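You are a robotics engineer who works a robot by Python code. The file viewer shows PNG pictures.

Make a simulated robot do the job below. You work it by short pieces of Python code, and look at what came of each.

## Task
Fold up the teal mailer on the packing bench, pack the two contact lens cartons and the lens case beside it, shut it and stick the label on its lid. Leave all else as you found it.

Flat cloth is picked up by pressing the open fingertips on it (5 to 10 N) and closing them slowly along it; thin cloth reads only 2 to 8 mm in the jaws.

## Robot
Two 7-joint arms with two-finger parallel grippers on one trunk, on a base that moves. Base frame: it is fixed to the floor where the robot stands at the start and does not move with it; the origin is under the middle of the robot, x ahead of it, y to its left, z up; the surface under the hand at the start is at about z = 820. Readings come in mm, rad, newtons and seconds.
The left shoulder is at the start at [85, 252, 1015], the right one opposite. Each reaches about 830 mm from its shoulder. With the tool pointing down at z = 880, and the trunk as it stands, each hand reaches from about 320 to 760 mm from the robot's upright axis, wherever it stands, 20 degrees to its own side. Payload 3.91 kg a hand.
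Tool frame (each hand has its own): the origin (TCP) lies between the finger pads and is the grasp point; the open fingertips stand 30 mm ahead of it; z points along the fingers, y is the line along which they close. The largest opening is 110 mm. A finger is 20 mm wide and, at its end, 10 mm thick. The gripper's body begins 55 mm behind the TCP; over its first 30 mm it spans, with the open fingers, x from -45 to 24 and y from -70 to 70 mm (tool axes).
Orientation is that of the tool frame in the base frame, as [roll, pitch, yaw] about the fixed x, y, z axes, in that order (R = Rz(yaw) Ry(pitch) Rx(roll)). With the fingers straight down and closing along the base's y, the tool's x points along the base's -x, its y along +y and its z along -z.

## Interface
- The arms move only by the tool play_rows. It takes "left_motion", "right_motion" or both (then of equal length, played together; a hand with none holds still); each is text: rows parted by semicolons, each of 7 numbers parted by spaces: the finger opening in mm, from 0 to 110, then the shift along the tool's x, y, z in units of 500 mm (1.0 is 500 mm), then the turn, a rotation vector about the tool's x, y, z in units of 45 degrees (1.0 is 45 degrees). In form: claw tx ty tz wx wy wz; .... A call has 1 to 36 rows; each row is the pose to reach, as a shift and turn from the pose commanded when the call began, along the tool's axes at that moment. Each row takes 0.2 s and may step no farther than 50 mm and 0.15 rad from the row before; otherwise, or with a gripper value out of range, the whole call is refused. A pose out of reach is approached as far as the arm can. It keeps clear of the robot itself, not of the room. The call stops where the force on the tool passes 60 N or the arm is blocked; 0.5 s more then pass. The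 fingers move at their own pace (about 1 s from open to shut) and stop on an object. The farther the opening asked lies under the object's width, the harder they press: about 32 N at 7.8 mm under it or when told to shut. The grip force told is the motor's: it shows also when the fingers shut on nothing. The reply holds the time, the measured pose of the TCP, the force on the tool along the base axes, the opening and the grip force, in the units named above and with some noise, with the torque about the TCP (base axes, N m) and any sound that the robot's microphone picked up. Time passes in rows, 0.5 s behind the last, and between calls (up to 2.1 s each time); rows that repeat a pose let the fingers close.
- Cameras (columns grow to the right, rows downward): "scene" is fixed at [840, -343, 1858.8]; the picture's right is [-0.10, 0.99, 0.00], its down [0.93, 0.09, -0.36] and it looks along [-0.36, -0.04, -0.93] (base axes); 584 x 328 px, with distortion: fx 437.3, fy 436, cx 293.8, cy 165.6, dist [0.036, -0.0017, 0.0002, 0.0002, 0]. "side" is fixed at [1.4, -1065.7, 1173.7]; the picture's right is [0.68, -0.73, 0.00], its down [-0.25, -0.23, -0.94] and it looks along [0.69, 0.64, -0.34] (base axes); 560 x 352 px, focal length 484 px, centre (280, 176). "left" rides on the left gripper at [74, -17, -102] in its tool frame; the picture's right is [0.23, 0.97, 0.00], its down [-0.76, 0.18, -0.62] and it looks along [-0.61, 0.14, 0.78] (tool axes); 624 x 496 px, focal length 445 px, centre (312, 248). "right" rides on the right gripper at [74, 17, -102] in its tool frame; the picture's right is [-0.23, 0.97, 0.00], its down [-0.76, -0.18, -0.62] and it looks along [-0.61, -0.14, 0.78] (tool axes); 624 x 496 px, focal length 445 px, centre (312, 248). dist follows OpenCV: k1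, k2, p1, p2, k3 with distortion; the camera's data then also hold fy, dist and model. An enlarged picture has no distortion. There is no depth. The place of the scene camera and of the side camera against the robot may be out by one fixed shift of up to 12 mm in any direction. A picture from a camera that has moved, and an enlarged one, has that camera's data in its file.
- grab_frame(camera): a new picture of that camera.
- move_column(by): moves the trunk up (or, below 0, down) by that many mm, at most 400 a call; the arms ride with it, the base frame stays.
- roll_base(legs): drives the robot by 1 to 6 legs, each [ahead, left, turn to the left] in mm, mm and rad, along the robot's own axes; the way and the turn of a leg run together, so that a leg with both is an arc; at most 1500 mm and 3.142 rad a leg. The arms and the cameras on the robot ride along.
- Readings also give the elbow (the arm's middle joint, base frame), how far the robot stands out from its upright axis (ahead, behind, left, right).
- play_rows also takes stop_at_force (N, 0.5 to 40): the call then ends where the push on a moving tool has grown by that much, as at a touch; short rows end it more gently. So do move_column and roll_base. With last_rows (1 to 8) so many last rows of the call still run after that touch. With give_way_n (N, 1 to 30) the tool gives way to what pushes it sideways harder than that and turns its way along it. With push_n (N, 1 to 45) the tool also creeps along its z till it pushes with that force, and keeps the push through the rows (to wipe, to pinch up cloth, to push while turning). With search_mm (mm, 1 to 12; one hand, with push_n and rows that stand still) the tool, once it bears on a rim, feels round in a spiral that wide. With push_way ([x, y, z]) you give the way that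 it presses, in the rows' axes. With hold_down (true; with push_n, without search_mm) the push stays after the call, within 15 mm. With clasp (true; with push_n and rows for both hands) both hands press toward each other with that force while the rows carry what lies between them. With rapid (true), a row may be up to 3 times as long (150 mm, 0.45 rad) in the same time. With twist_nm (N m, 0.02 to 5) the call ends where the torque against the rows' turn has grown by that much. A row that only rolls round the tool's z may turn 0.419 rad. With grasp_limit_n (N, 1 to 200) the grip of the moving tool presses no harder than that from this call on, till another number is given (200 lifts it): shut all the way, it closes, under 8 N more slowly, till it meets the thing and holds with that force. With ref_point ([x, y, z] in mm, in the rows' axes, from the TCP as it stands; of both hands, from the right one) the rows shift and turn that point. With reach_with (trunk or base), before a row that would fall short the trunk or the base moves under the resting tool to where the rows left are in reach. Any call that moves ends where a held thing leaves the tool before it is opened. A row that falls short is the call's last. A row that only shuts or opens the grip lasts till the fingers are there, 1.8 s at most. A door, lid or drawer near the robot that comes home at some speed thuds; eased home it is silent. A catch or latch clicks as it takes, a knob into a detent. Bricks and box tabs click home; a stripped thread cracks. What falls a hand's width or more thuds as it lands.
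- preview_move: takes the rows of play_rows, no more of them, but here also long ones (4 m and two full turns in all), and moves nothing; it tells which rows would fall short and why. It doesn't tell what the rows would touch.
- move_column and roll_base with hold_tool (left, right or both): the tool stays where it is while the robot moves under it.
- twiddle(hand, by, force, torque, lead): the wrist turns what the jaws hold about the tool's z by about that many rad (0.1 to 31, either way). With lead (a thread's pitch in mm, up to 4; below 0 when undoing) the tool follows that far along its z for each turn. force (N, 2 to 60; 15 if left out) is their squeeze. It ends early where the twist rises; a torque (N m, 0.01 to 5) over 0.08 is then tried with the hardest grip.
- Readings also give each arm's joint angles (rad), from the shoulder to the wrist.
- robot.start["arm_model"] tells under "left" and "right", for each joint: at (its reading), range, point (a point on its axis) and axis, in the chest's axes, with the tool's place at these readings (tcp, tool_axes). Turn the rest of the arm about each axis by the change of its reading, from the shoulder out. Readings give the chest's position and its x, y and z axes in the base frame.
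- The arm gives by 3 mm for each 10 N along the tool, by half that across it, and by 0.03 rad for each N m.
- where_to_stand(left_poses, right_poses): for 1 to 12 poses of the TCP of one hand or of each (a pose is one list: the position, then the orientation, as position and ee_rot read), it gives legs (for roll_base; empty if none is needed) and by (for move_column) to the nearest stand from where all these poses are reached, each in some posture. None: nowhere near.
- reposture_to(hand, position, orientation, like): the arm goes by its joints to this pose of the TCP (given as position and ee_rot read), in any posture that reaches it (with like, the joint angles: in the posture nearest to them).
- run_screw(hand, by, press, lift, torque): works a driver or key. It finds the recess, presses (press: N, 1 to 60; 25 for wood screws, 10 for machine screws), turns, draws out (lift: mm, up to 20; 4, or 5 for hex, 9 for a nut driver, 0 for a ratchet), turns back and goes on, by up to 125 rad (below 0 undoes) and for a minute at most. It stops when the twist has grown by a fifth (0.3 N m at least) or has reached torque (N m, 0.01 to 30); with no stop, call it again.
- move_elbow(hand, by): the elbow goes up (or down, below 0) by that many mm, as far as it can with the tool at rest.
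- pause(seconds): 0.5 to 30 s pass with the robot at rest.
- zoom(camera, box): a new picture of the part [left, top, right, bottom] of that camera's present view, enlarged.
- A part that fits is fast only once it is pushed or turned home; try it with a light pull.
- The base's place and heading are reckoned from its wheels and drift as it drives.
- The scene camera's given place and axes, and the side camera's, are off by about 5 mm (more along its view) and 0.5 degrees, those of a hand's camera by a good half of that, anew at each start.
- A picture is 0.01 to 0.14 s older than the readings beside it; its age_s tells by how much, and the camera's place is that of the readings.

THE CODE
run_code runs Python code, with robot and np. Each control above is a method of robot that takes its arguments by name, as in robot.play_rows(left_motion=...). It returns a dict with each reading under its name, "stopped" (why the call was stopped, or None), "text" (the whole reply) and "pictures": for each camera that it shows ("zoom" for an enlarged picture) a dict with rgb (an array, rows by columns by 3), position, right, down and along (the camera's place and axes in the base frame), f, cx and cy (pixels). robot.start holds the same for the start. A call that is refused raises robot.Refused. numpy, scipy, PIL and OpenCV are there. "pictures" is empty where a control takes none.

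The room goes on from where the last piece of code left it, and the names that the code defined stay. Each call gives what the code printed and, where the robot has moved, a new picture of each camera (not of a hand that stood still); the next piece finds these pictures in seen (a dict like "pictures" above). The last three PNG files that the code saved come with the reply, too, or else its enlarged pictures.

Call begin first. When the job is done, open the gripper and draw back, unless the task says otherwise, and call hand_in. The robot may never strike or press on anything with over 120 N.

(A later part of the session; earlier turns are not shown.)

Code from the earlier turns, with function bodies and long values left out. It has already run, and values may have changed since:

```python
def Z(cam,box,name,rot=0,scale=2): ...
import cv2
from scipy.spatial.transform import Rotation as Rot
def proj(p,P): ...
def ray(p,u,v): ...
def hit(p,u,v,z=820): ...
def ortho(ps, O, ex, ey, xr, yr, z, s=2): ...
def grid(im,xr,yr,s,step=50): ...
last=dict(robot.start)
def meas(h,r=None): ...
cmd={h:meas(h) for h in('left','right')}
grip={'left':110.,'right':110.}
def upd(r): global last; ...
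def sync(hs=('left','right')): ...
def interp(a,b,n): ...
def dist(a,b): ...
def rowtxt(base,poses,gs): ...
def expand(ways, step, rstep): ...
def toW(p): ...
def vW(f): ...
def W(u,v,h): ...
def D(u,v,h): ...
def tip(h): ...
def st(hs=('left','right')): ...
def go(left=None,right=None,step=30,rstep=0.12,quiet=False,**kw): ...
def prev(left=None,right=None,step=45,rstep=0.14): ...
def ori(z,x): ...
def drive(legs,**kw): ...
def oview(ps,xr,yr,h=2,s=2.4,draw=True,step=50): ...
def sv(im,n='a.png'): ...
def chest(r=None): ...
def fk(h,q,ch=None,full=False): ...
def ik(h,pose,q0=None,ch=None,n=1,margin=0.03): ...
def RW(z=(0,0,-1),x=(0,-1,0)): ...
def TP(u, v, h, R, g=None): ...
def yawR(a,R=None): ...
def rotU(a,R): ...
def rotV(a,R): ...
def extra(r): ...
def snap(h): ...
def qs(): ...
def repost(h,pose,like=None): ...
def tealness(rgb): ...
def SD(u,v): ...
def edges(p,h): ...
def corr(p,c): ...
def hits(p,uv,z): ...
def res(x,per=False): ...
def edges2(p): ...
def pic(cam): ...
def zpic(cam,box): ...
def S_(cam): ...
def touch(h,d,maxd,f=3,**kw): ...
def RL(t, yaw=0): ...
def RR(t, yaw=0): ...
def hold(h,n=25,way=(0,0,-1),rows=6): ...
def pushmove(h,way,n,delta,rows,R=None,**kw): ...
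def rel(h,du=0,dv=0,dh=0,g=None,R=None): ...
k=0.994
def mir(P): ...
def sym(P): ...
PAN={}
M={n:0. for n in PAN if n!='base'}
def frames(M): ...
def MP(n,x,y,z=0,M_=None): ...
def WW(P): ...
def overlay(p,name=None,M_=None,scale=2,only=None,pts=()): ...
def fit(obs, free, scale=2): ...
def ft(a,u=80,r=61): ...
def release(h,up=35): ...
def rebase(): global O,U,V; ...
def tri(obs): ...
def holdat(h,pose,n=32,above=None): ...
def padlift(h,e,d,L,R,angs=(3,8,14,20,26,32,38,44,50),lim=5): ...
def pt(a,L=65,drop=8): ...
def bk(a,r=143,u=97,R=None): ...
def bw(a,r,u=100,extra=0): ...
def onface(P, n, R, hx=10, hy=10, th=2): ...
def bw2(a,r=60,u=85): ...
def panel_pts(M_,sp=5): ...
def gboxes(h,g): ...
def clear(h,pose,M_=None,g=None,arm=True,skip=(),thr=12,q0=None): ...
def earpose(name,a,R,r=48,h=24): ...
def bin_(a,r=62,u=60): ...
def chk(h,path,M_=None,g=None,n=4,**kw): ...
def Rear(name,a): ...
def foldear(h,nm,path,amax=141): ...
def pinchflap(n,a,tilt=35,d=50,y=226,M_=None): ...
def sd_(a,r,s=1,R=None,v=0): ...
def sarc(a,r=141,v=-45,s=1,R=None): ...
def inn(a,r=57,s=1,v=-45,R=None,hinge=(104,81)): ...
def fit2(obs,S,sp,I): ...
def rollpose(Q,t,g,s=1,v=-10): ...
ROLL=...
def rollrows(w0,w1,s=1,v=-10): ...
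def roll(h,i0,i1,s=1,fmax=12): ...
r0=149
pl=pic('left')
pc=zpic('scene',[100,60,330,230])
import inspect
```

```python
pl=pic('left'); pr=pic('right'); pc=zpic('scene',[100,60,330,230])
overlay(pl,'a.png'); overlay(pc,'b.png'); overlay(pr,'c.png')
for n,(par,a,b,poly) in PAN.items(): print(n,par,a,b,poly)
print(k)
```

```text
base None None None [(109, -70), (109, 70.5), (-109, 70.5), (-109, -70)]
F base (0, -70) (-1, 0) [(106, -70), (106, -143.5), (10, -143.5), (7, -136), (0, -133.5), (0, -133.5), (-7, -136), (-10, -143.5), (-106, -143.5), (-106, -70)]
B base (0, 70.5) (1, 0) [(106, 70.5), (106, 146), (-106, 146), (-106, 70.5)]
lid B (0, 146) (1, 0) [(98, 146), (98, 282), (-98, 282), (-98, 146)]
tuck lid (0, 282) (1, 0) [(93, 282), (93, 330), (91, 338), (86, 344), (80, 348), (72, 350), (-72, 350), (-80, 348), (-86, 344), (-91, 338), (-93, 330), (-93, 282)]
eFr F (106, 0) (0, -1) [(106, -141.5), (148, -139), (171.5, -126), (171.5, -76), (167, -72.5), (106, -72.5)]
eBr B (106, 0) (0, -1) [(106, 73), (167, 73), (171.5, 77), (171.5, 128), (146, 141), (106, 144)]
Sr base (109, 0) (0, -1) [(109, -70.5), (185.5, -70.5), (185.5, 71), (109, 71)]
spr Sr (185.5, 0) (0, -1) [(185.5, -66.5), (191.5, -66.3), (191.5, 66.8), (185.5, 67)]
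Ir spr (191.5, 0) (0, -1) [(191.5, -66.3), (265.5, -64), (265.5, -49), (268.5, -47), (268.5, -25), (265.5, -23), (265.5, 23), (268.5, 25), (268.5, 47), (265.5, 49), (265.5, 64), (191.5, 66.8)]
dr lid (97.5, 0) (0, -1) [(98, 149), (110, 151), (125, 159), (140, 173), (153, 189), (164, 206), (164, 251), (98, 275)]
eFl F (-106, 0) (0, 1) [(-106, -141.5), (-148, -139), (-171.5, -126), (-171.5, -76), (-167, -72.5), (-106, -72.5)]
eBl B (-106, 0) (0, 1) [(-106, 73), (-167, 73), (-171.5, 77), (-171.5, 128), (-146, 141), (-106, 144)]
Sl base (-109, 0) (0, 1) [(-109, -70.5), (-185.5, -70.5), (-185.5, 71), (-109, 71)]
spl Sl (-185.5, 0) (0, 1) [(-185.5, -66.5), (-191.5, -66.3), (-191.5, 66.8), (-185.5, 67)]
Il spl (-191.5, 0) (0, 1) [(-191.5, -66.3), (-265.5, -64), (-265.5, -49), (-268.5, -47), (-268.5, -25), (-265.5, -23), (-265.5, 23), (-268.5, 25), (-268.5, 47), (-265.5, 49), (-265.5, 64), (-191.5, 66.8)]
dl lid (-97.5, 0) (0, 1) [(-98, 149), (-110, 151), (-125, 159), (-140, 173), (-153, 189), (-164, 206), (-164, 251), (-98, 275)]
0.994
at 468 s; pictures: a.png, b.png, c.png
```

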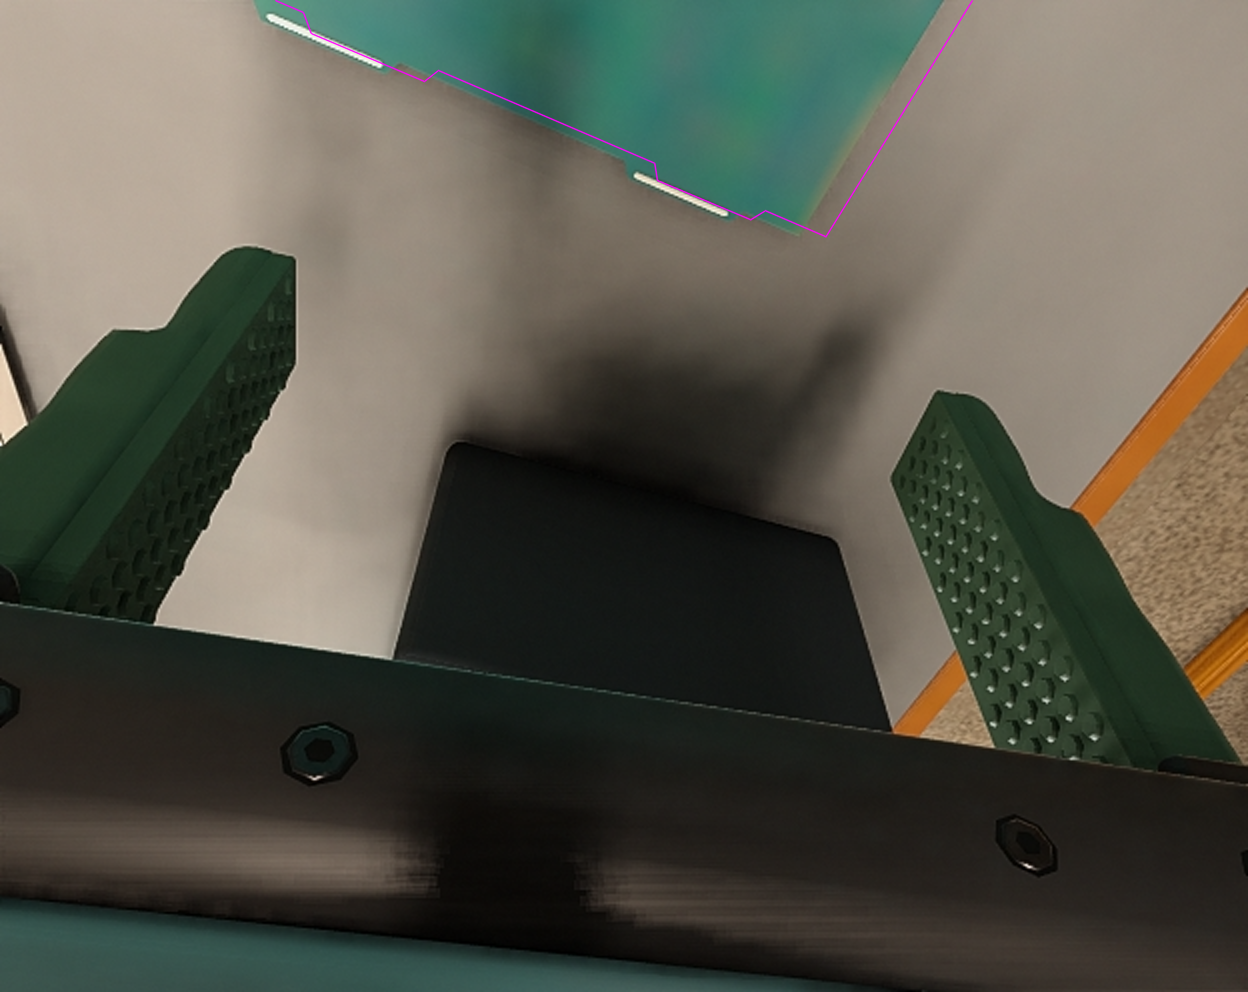

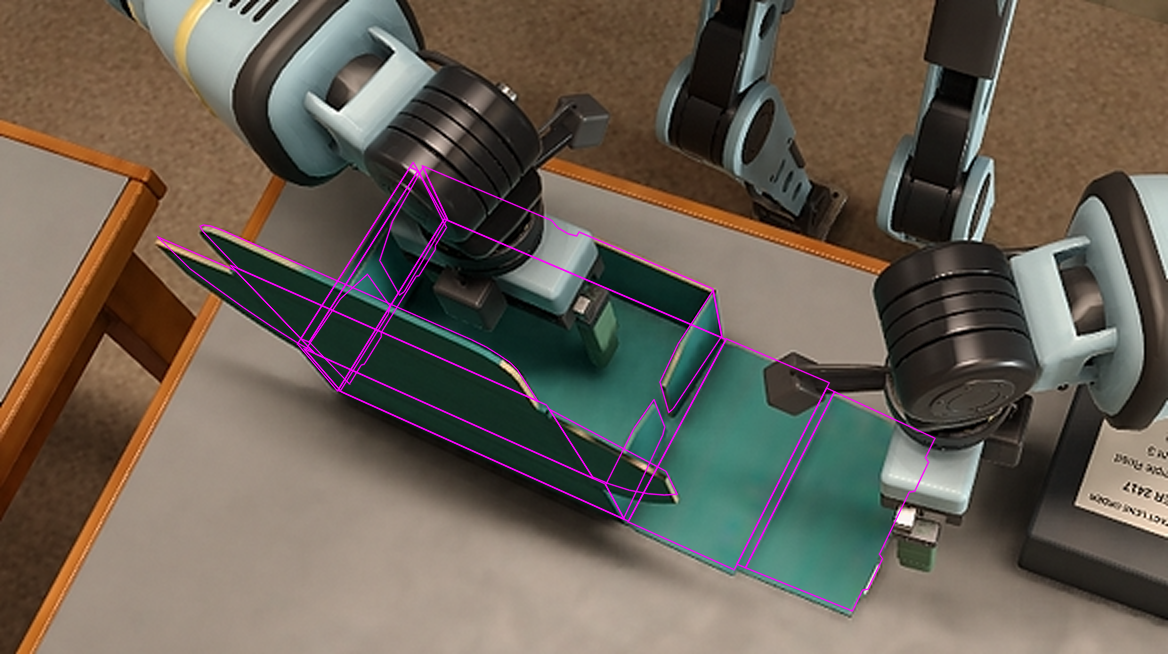

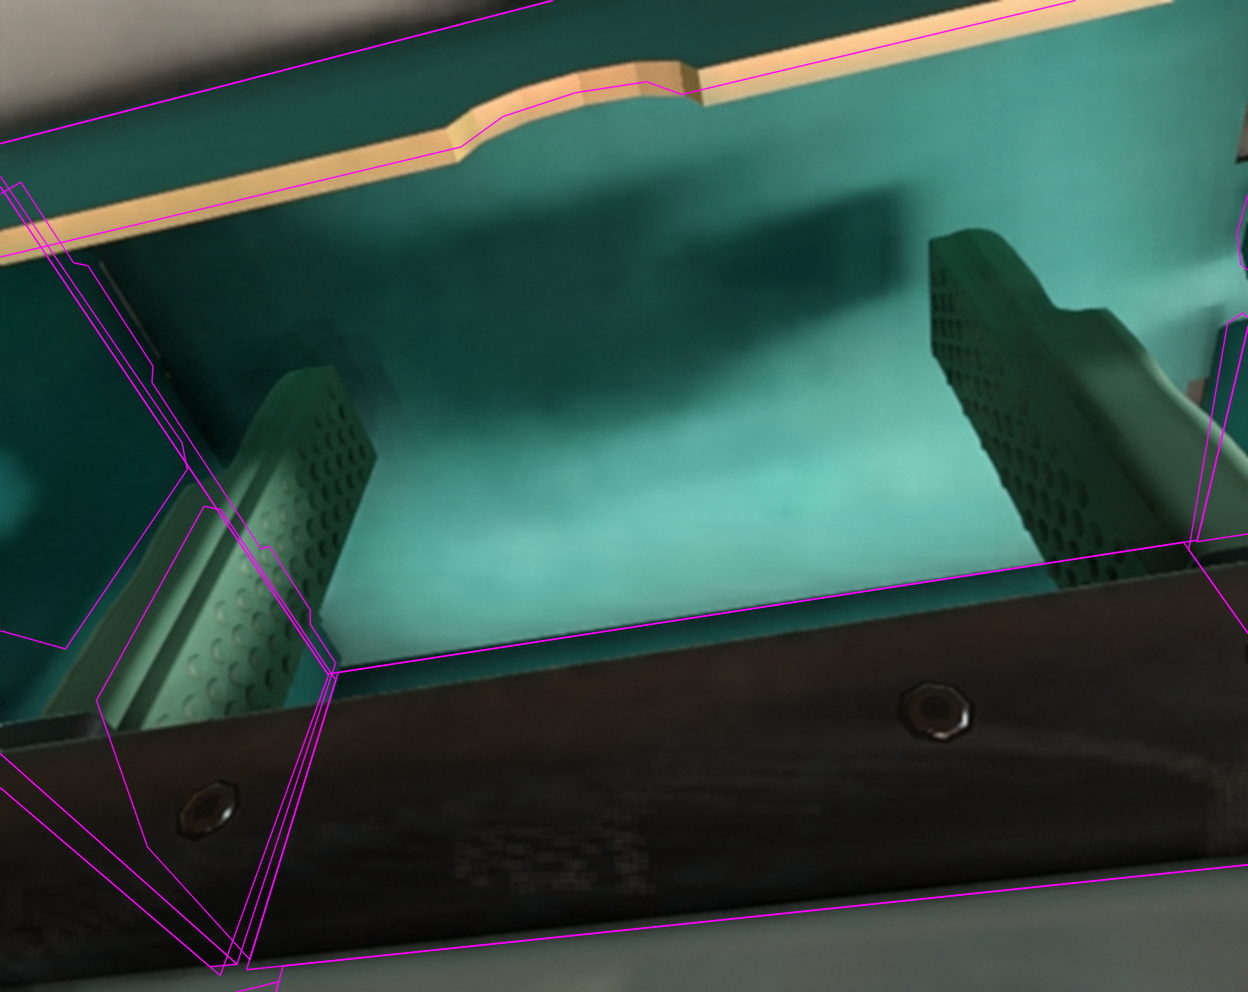

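```python
fit([(pl,'Il',-265.5,-64,800,233),(pc,'Il',-265.5,64,850,616),(pc,'Sl',-185.5,71,734,574),(pr,'F',-10,-143.5,702,82),(pr,'F',10,-143.5,452,138)],['u','v','yaw'])
rebase()
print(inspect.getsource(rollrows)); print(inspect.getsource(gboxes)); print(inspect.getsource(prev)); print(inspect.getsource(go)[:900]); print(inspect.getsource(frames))
# dispenser corner from the left camera
for z in (50,60,70):
    print(z,[toW(hit(pl,u/2,v/2,820.5+z)).round(0) for u,v in [(452,443),(838,540)]])
path=[TP(5,-17,100,RW(),36),TP(104.5,-15,100,RW()),TP(104.5,-15,58,RW())]
chk('right',path); prev(right=path)
```

```text
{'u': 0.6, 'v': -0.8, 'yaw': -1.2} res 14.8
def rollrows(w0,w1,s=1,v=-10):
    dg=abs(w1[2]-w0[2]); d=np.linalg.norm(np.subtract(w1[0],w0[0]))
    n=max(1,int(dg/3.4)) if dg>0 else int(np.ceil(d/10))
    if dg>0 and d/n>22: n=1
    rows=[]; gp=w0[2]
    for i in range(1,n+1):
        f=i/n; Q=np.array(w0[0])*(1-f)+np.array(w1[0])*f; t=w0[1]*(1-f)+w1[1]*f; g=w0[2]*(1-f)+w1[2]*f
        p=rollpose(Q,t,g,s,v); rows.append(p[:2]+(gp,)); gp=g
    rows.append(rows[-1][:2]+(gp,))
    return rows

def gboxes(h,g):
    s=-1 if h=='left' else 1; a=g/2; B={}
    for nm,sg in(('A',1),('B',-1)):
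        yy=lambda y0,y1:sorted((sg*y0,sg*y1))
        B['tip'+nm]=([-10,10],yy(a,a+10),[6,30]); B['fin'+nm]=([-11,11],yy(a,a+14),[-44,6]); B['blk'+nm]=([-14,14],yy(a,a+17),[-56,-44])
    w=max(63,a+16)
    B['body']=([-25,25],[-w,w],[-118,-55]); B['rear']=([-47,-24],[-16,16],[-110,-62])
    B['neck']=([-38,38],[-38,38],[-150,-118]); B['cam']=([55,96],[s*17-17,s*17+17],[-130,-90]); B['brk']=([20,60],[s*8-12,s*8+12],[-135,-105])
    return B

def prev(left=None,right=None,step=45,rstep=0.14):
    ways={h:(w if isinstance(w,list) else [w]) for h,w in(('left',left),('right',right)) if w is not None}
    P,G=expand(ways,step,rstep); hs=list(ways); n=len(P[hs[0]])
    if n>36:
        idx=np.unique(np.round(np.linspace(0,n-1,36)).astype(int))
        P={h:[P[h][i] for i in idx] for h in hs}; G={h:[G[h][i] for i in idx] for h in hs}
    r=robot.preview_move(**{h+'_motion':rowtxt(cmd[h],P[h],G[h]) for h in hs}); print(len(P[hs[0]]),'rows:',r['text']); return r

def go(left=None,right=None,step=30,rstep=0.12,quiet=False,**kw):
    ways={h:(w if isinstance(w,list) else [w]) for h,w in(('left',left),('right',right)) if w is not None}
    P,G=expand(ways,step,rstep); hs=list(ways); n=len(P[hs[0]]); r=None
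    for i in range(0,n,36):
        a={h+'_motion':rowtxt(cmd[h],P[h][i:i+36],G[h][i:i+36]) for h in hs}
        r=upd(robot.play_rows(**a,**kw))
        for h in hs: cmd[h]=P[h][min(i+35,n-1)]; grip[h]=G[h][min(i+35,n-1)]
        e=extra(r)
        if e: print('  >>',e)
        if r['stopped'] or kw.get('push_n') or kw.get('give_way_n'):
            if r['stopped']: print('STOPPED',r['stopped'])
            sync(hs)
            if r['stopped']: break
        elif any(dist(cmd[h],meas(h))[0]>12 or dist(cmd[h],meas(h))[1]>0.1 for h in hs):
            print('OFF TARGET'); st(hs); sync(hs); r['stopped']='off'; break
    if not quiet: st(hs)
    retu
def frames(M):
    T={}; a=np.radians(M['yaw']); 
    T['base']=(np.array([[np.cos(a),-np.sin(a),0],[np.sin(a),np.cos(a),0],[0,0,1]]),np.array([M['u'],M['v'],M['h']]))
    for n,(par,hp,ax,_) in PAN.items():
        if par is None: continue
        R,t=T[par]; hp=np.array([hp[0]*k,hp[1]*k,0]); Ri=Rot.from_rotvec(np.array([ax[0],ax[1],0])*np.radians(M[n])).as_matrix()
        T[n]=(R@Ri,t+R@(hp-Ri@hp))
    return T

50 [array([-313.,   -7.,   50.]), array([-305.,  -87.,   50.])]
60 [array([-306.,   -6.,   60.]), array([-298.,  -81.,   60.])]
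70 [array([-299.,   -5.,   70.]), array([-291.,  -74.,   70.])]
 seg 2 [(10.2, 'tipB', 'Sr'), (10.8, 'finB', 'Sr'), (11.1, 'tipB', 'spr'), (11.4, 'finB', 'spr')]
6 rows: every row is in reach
at 468 s; pictures: scene, side
```

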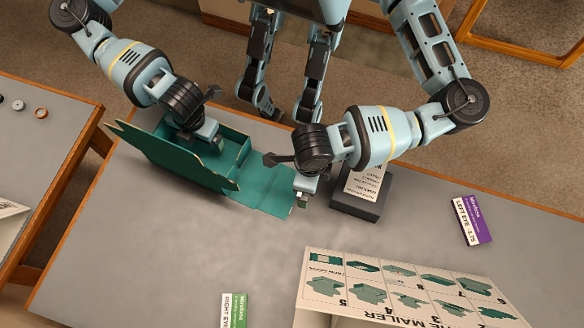

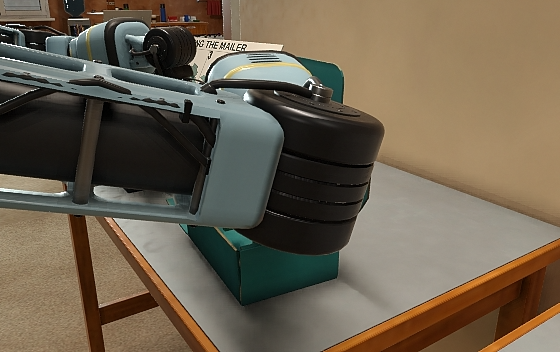

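```python
pd=zpic('scene',[290,140,420,235]); sv(cv2.resize(pd['rgb'],None,fx=2,fy=2,interpolation=cv2.INTER_CUBIC),'a.png')
print(pd['rgb'].shape)
for z in (0,20,30,40,50):
    print(z,[toW(hit(pl,u/2,v/2,820.5+z)).round(0) for u,v in [(452,443),(838,540)]],[toW(hit(pc,u/2,v/2,820.5+z)).round(0) for u,v in [(1020,548),(1022,572)]])
```

```text
(327, 584, 3)
0 [array([-350.,  -11.,    0.]), array([-338., -120.,    0.])] [array([-344.,  -25.,    0.]), array([-352.,  -11.,    0.])]
20 [array([-335.,   -9.,   20.]), array([-325., -107.,   20.])] [array([-345.,  -19.,   20.]), array([-353.,   -6.,   20.])]
30 [array([-328.,   -8.,   30.]), array([-318., -101.,   30.])] [array([-346.,  -16.,   30.]), array([-353.,   -3.,   30.])]
40 [array([-321.,   -8.,   40.]), array([-312.,  -94.,   40.])] [array([-346.,  -13.,   40.]), array([-354.,    0.,   40.])]
50 [array([-313.,   -7.,   50.]), array([-305.,  -87.,   50.])] [array([-347.,  -10.,   50.]), array([-354.,    3.,   50.])]
at 468 s; pictures: a.png
```

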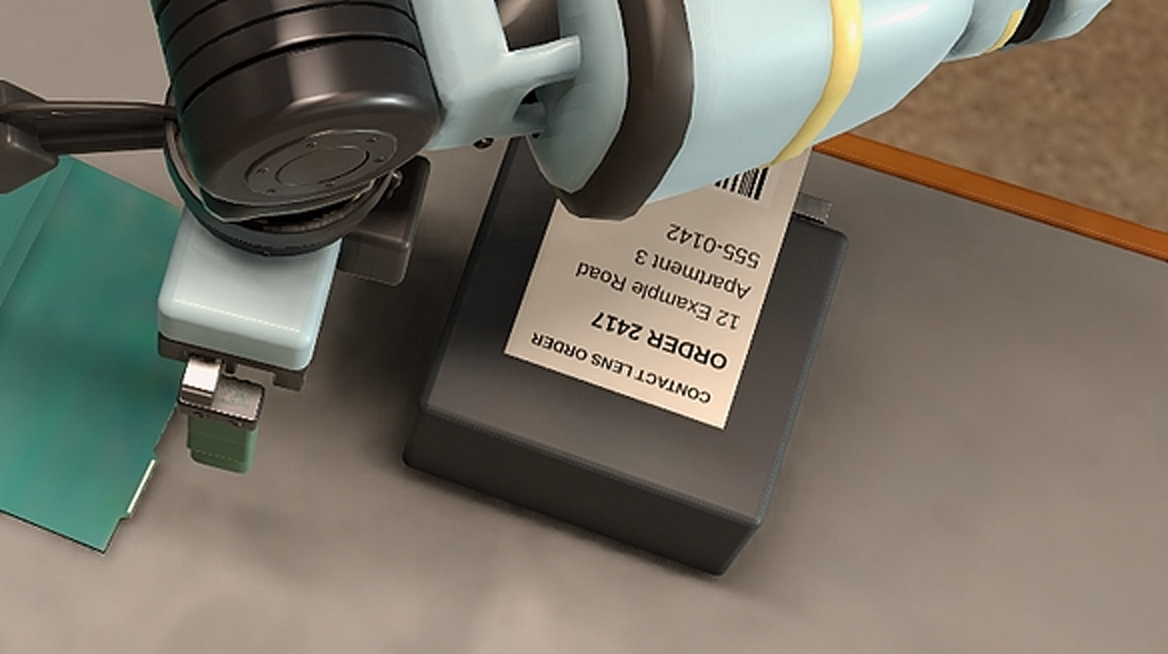

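```python
go(left=[rel('left',dh=70)],right=[TP(5,-17,105,RW(),36)],grasp_limit_n=200)
go(left=[TP(-285,-45,130,RL(40),0)],right=[TP(104.5,-15,100,RW())])
pr=pic('right'); overlay(pr,'a.png'); pl=pic('left'); overlay(pl,'b.png')
```

```text
>> ['stops so far: 1, the hardest at 76 N']
l tip [-282.3  -30.1  125.8] F [0.6 0.5 0.6] open 104.0 gf 0.0 err 2.2 0.003
r tip [  4.2 -16.2 105.3] F [-0.8 -0.2  0.3] open 35.9 gf 0.2 err 1.2 0.005
  >> ['stops so far: 1, the hardest at 76 N']
l tip [-285.2  -44.9  130.8] F [0.8 0.1 0.2] open 0.0 gf 17.9 err 0.8 0.003
r tip [103.6 -14.5 100.7] F [ 0.4 -0.7 -0.6] open 35.9 gf 0.0 err 1.2 0.003
at 471 s; pictures: scene, right, left, side, a.png, b.png
```

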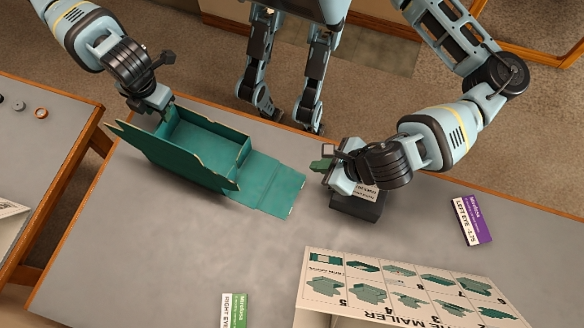

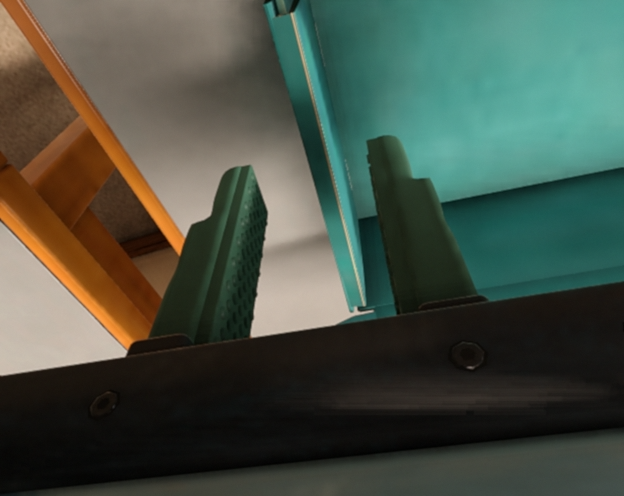

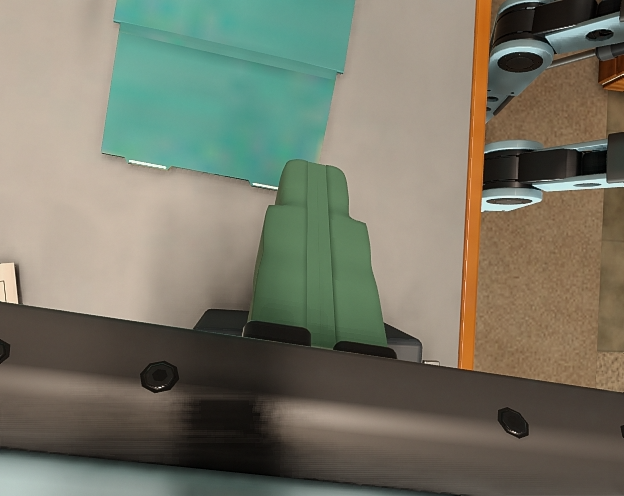

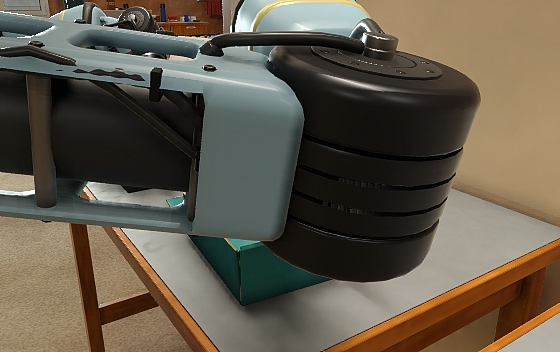

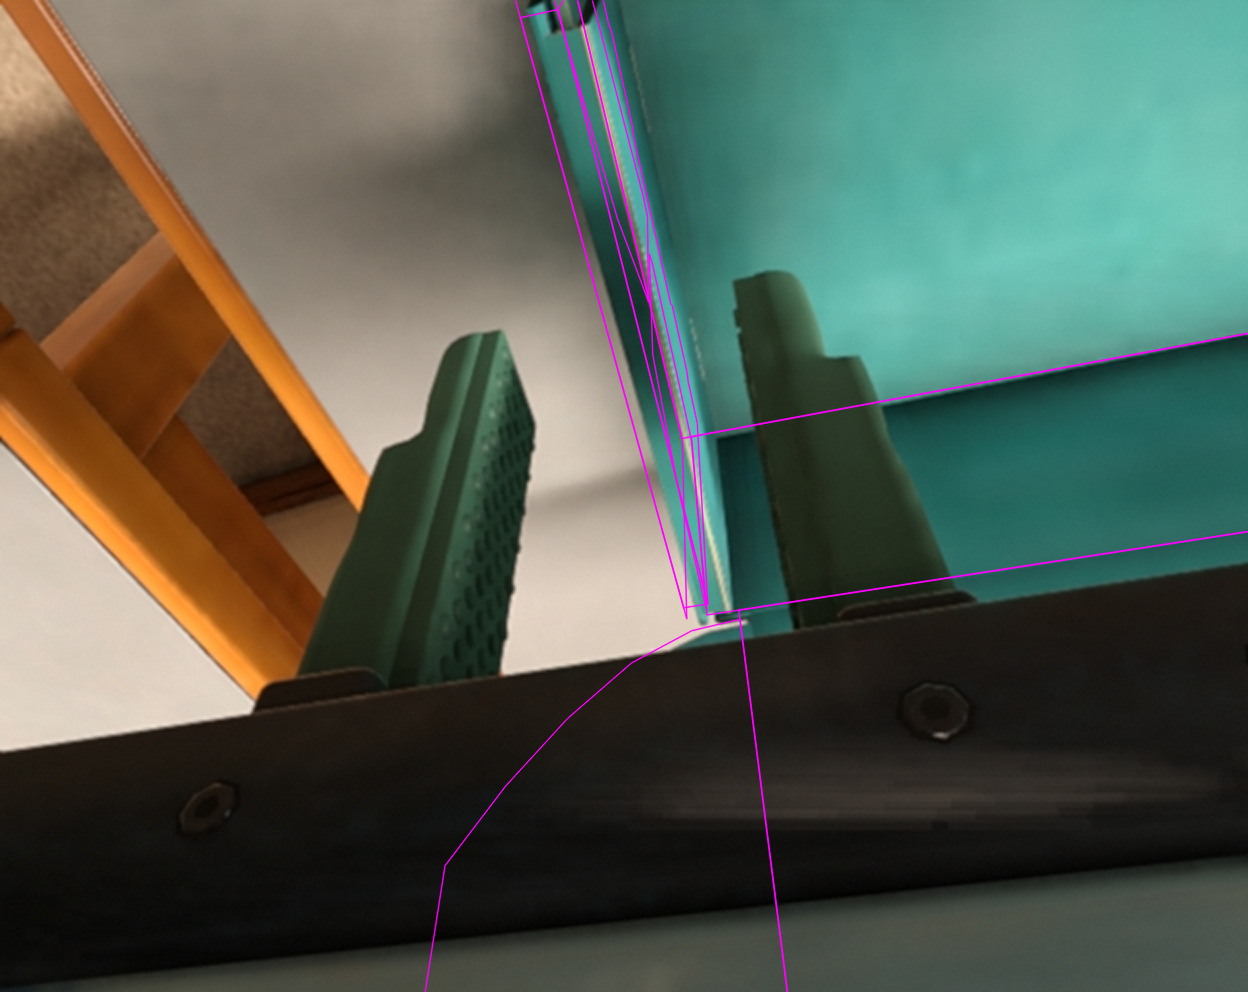

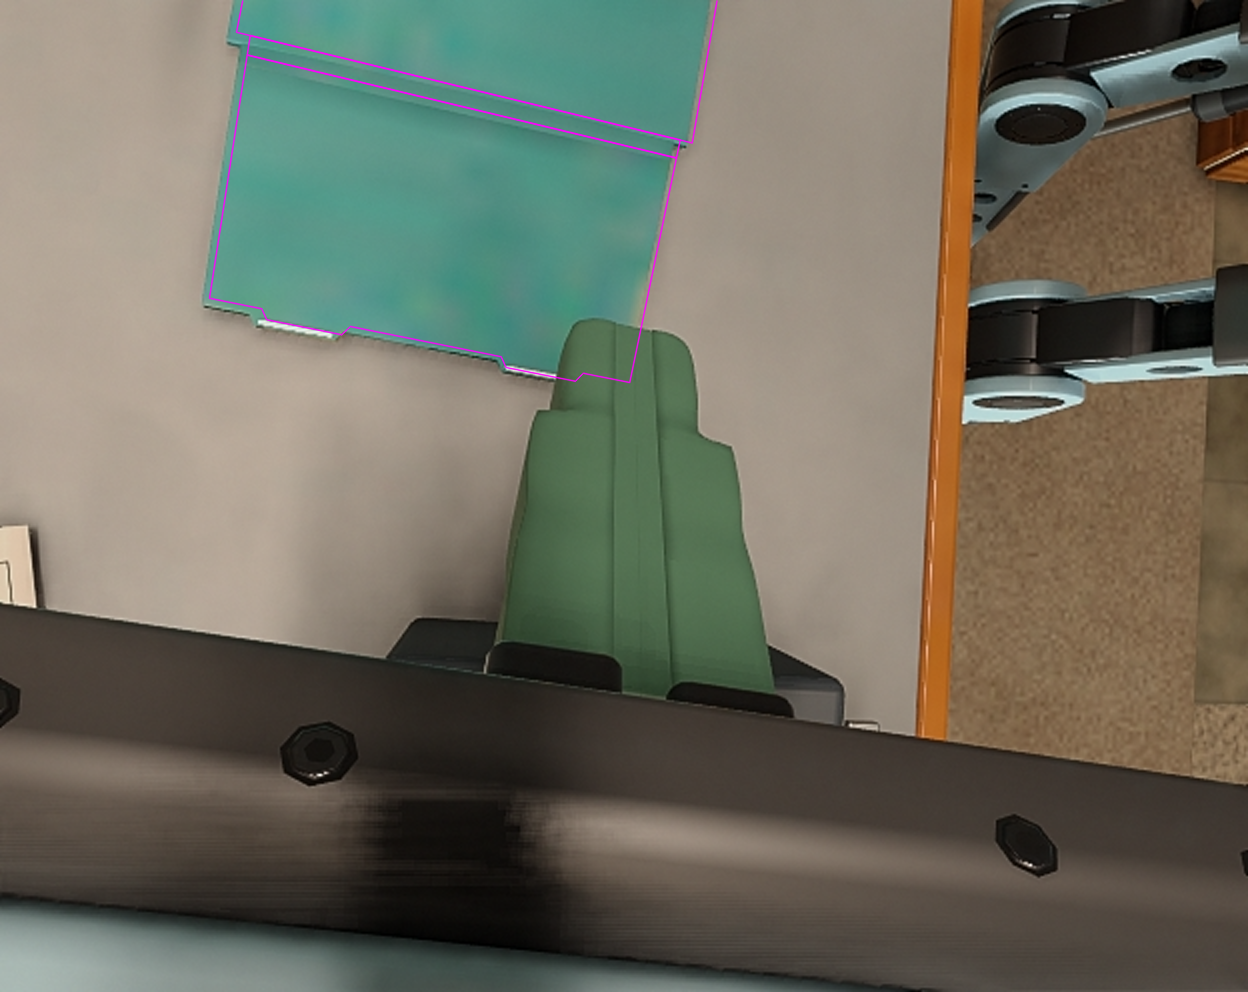

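```python
def about(pose,P,axis,deg,shift=(0,0,0)):
    Rm=Rot.from_rotvec(D(*axis)/np.linalg.norm(axis)*np.radians(deg)).as_matrix(); c=W(*P)
    return (c+Rm@(pose[0]-c)+D(*shift),Rm@pose[1])
_ex=extra
def extra(r):
    e=_ex(r); return [a for a in (e or []) if not a.startswith('stops so far: 1,')]
go(right=[TP(105,-15,54,RW())],step=12)
go(right=[rel('right',g=0)]*3,grasp_limit_n=16)
g0=cmd['right']
go(right=[about(g0,(109,0,0),(0,1,0),3,(0,0,3))],step=3,rstep=0.03)
pc=zpic('scene',[100,60,330,230]); sv(cv2.resize(pc['rgb'],None,fx=2,fy=2),'a.png')
```

```text
r tip [103.9 -14.8  52.5] F [-0.4 -0.8  0.7] open 35.9 gf 0.0 err 1.9 0.005
r tip [104.  -15.1  52.3] F [ 0.5 -0.2 -0.5] open 9.0 gf 20.6 err 2.0 0.003
r tip [107.7 -15.9  56.5] F [ 0.2  0.1 -0.7] open 9.0 gf 20.9 err 1.1 0.006
at 475 s; pictures: scene, right, side, a.png
```

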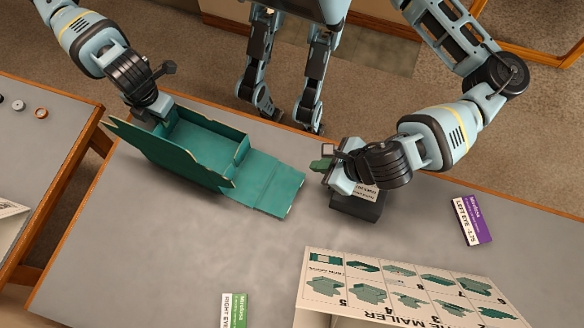

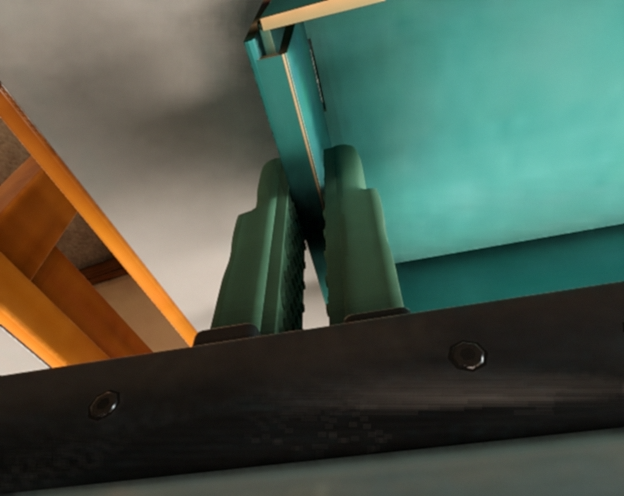

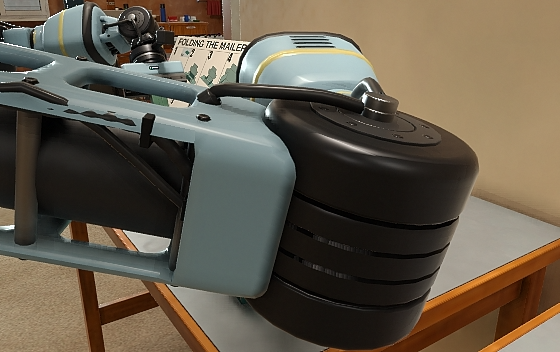

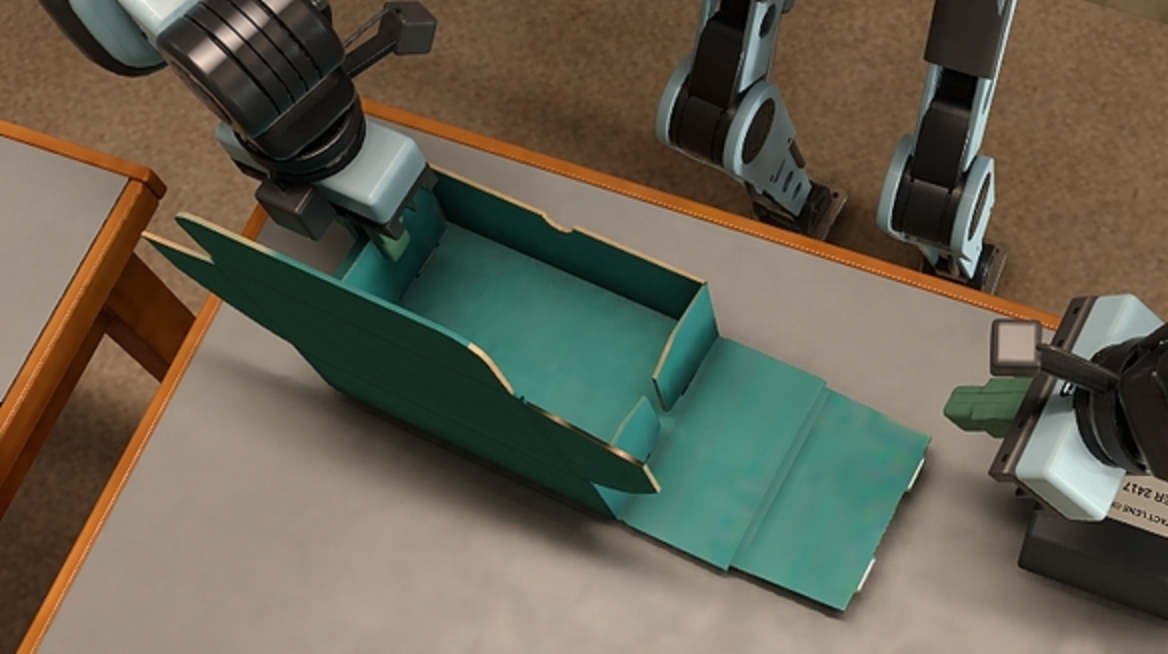

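```python
tg=about(g0,(109,0,0),(0,1,0),12,(30,0,3))
prev(right=[tg])
go(right=[tg],step=6,rstep=0.03)
pl=pic('left'); pc=zpic('scene',[100,60,330,230])
sv(cv2.resize(pc['rgb'],None,fx=2,fy=2),'a.png'); sv(cv2.resize(pl['rgb'],None,fx=2,fy=2),'b.png')
```

```text
2 rows: every row is in reach
r tip [147.7 -13.8  55.7] F [ 0.4  0.  -0.8] open 9.0 gf 21.1 err 2.0 0.005
at 477 s; pictures: scene, right, side, a.png, b.png
```

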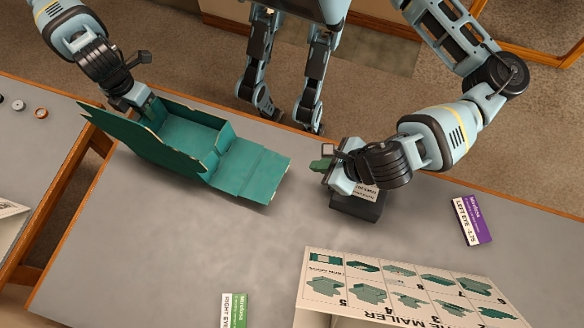

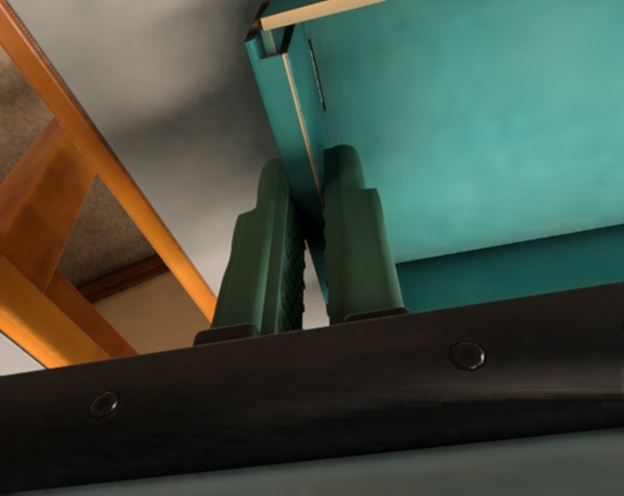

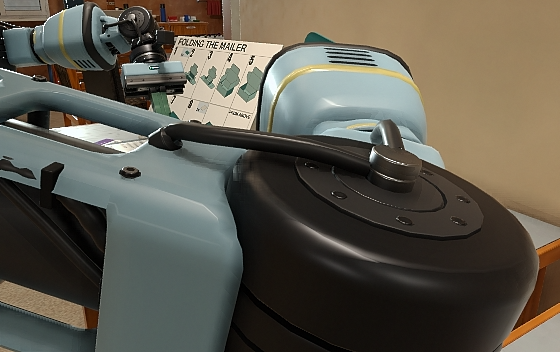

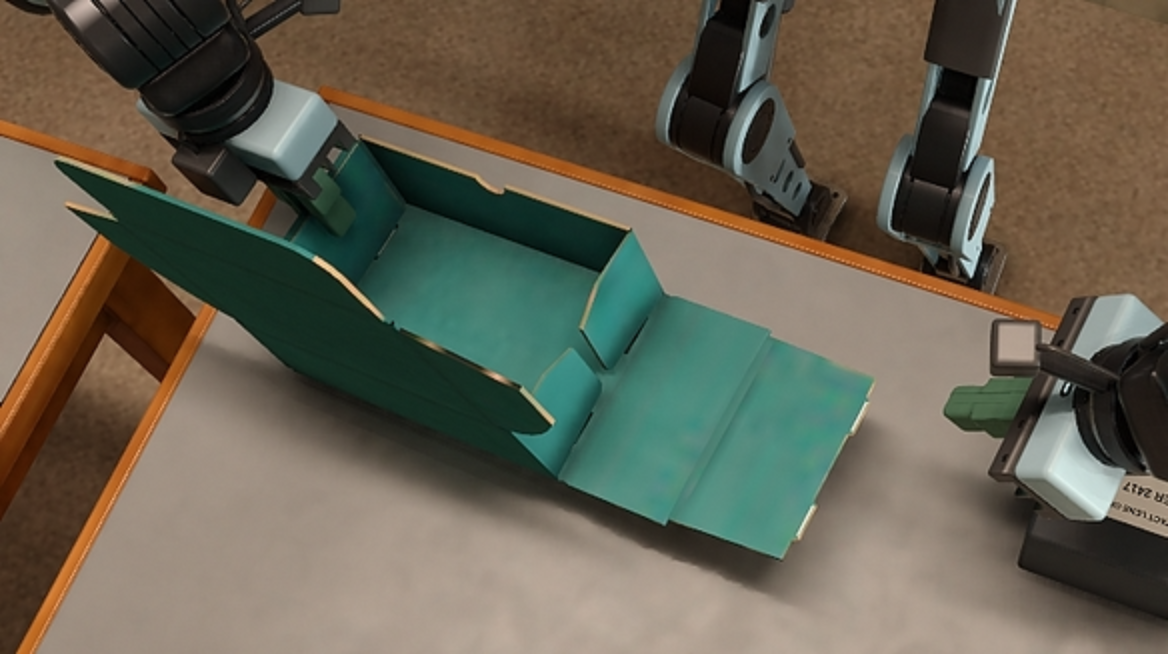

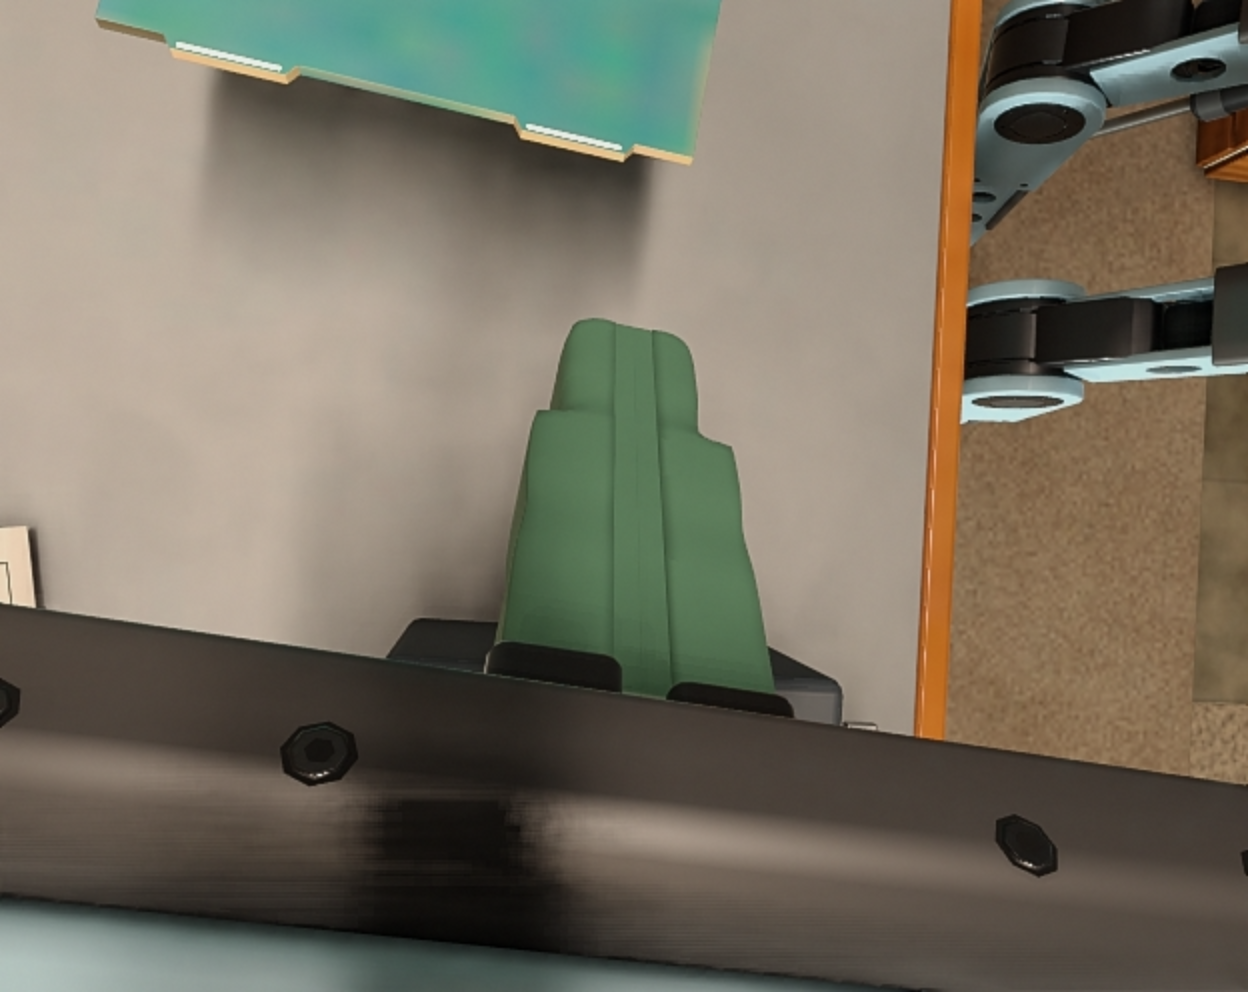

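```python
for a,b in [((692,160),(873,378)),((97,20),(781,559))]:
    r=tri([(pl,a[0]/2,a[1]/2),(pc,b[0]/2,b[1]/2)]); print(toW(r[0] if isinstance(r,tuple) else r).round(1))
Rl=RL(45)
path=[TP(-250,-45,100,Rl),TP(-243,-45,58,Rl),TP(-220,-45,38,Rl)]
prev(left=path)
def boxcorners(h,pose,g=0):
    out={}
    for bn,b in gboxes(h,g).items():
        C=np.array([[x,y,z] for x in b[0] for y in b[1] for z in b[2]]); out[bn]=np.array([toW(pose[0]+pose[1]@c) for c in C])
    return out
for p in path:
    B=boxcorners('left',p); A=np.vstack(list(B.values())); s=A[(A[:,0]<-325)]; print(s[np.argmin(s[:,2])].round(0))
    q=ik('left',p[:2]); _,_,pts,_=fk('left',q[0][0],full=True); print([toW(x).round(0) for x in pts[3:]])
```

```text
[-223.4  -59.9   80.8]
[-225.7   67.4   84.7]
4 rows: every row is in reach
[-348.  -29.  132.]
[array([-545., -320.,  240.]), array([-517., -221.,  240.]), array([-406.,  -45.,  256.]), array([-367.,  -45.,  217.])]
[-341.  -29.   90.]
[array([-540., -319.,  225.]), array([-511., -221.,  215.]), array([-398.,  -45.,  214.]), array([-360.,  -45.,  175.])]
[-352.  -29.  104.]
[array([-531., -311.,  212.]), array([-497., -215.,  199.]), array([-376.,  -45.,  194.]), array([-337.,  -45.,  155.])]
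at 477 s; pictures: scene, side
```

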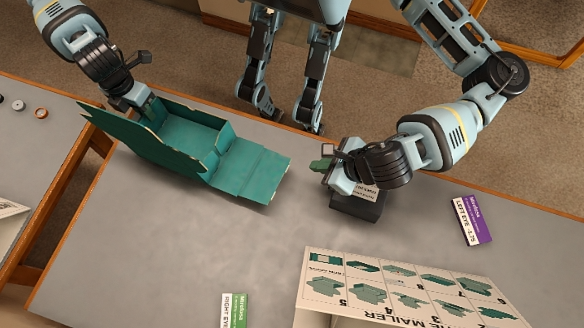

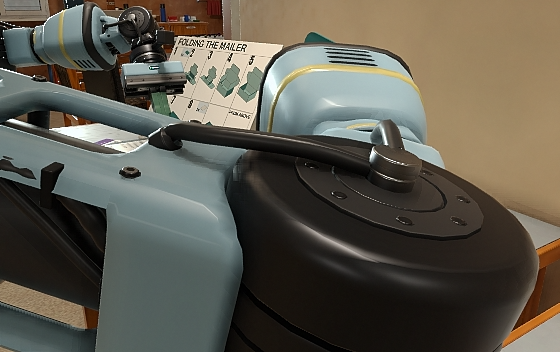

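```python
go(left=[TP(-250,-45,100,Rl),TP(-243,-45,58,Rl),TP(-220,-45,38,Rl),TP(-213,-45,39,Rl)],step=15)
for a in (8,4,0):
    r=go(right=[about(g0,(109,0,0),(0,1,0),a,(30,0,3 if a else 2))],step=4,rstep=0.025,quiet=True); st()
    if r['stopped']: break
pl=pic('left'); pc=zpic('scene',[100,60,330,230])
sv(cv2.resize(pc['rgb'],None,fx=2,fy=2),'a.png')
```

```text
l tip [-212.4  -46.1   38.5] F [-0.1 -1.   0.1] open 0.0 gf 17.7 err 1.3 0.005
l tip [-212.8  -46.1   38.7] F [-0.6 -0.3 -0.3] open 0.0 gf 18.1 err 1.1 0.005
r tip [142.2 -15.7  56.4] F [-0.3  0.1 -1. ] open 9.0 gf 21.1 err 1.0 0.005
l tip [-212.7  -46.2   38.5] F [ 0.2 -0.5 -0.7] open 0.0 gf 17.5 err 1.3 0.005
r tip [137.8 -14.6  56.7] F [-0.7  0.4 -0.9] open 9.0 gf 21.2 err 1.1 0.004
l tip [-212.7  -46.2   38.5] F [-1.3 -0.4 -0.3] open 0.0 gf 18.5 err 1.3 0.005
r tip [133.5 -15.5  56.7] F [-0.1  0.8 -1. ] open 9.0 gf 21.1 err 1.7 0.004
at 482 s; pictures: scene, right, left, side, a.png
```

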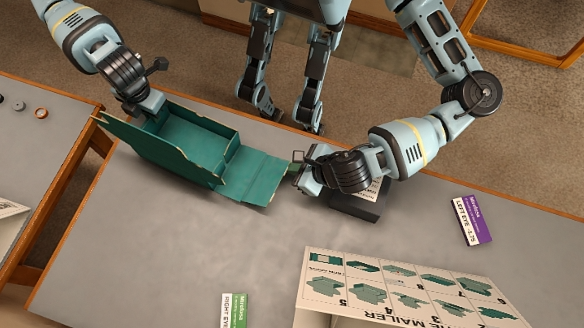

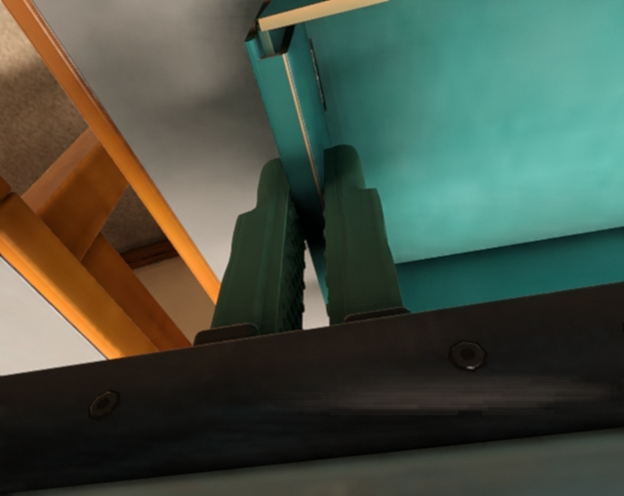

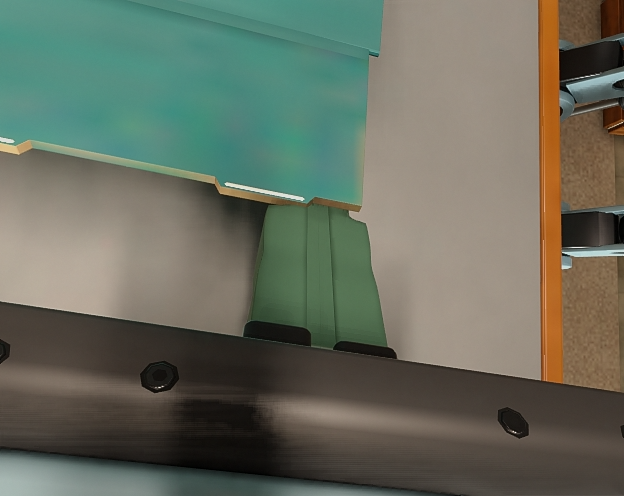

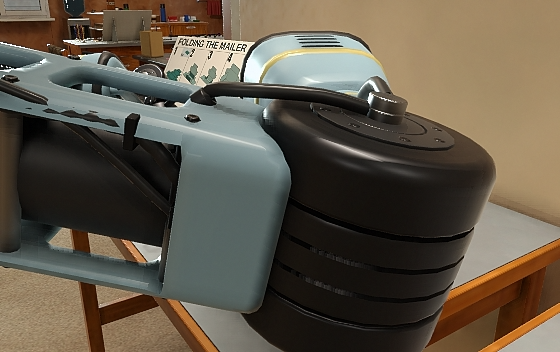

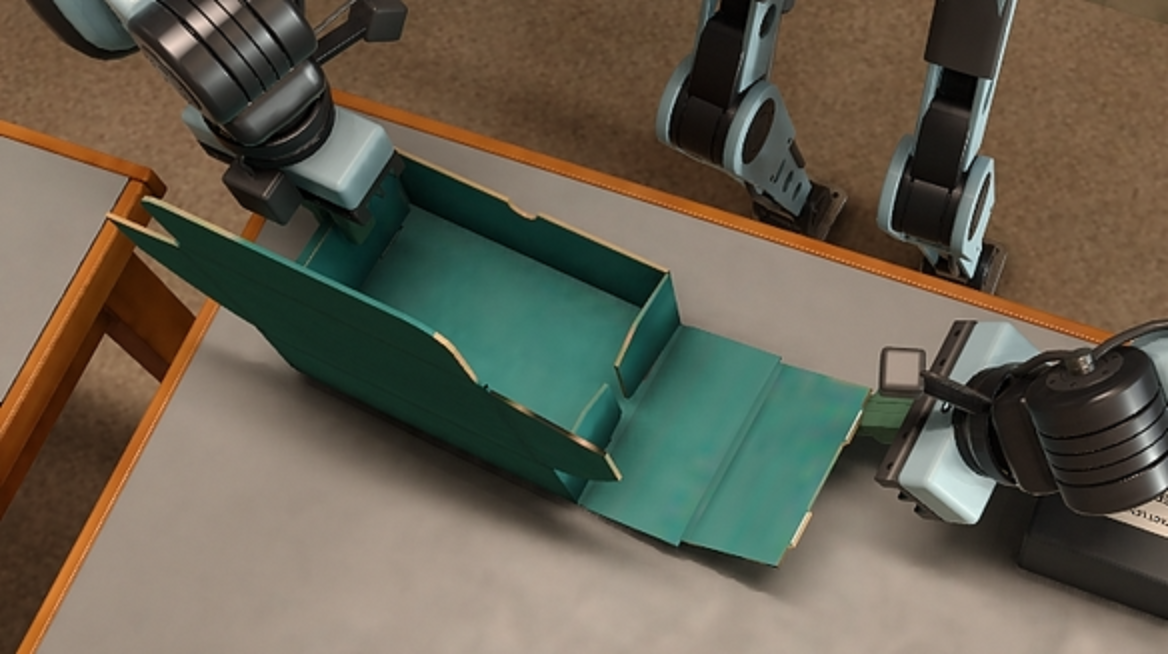

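```python
touch('right',[0,0,-1],7,2.5)
M.update(u=29.5,v=0.,yaw=0.,Sl=15,spl=3,Il=3)
pl=pic('left'); pc=zpic('scene',[100,60,330,230])
overlay(pc,'a.png'); overlay(pl,'b.png')
```

```text
>> ["stopped in row 3 (right hand): the force on the tool changed by as much as was asked; the commanded pose now lies on the row's line, as far along as the tool got"]
STOPPED stopped in row 3 (right hand): the force on the tool changed by as much as was asked; the commanded pose now lies on the row's line, as far along as the tool got
r tip [133.4 -15.2  52.5] F [0.8 0.9 0.5] open 9.0 gf 20.7 err 0.0 0.000
at 483 s; pictures: scene, right, side, a.png, b.png
```

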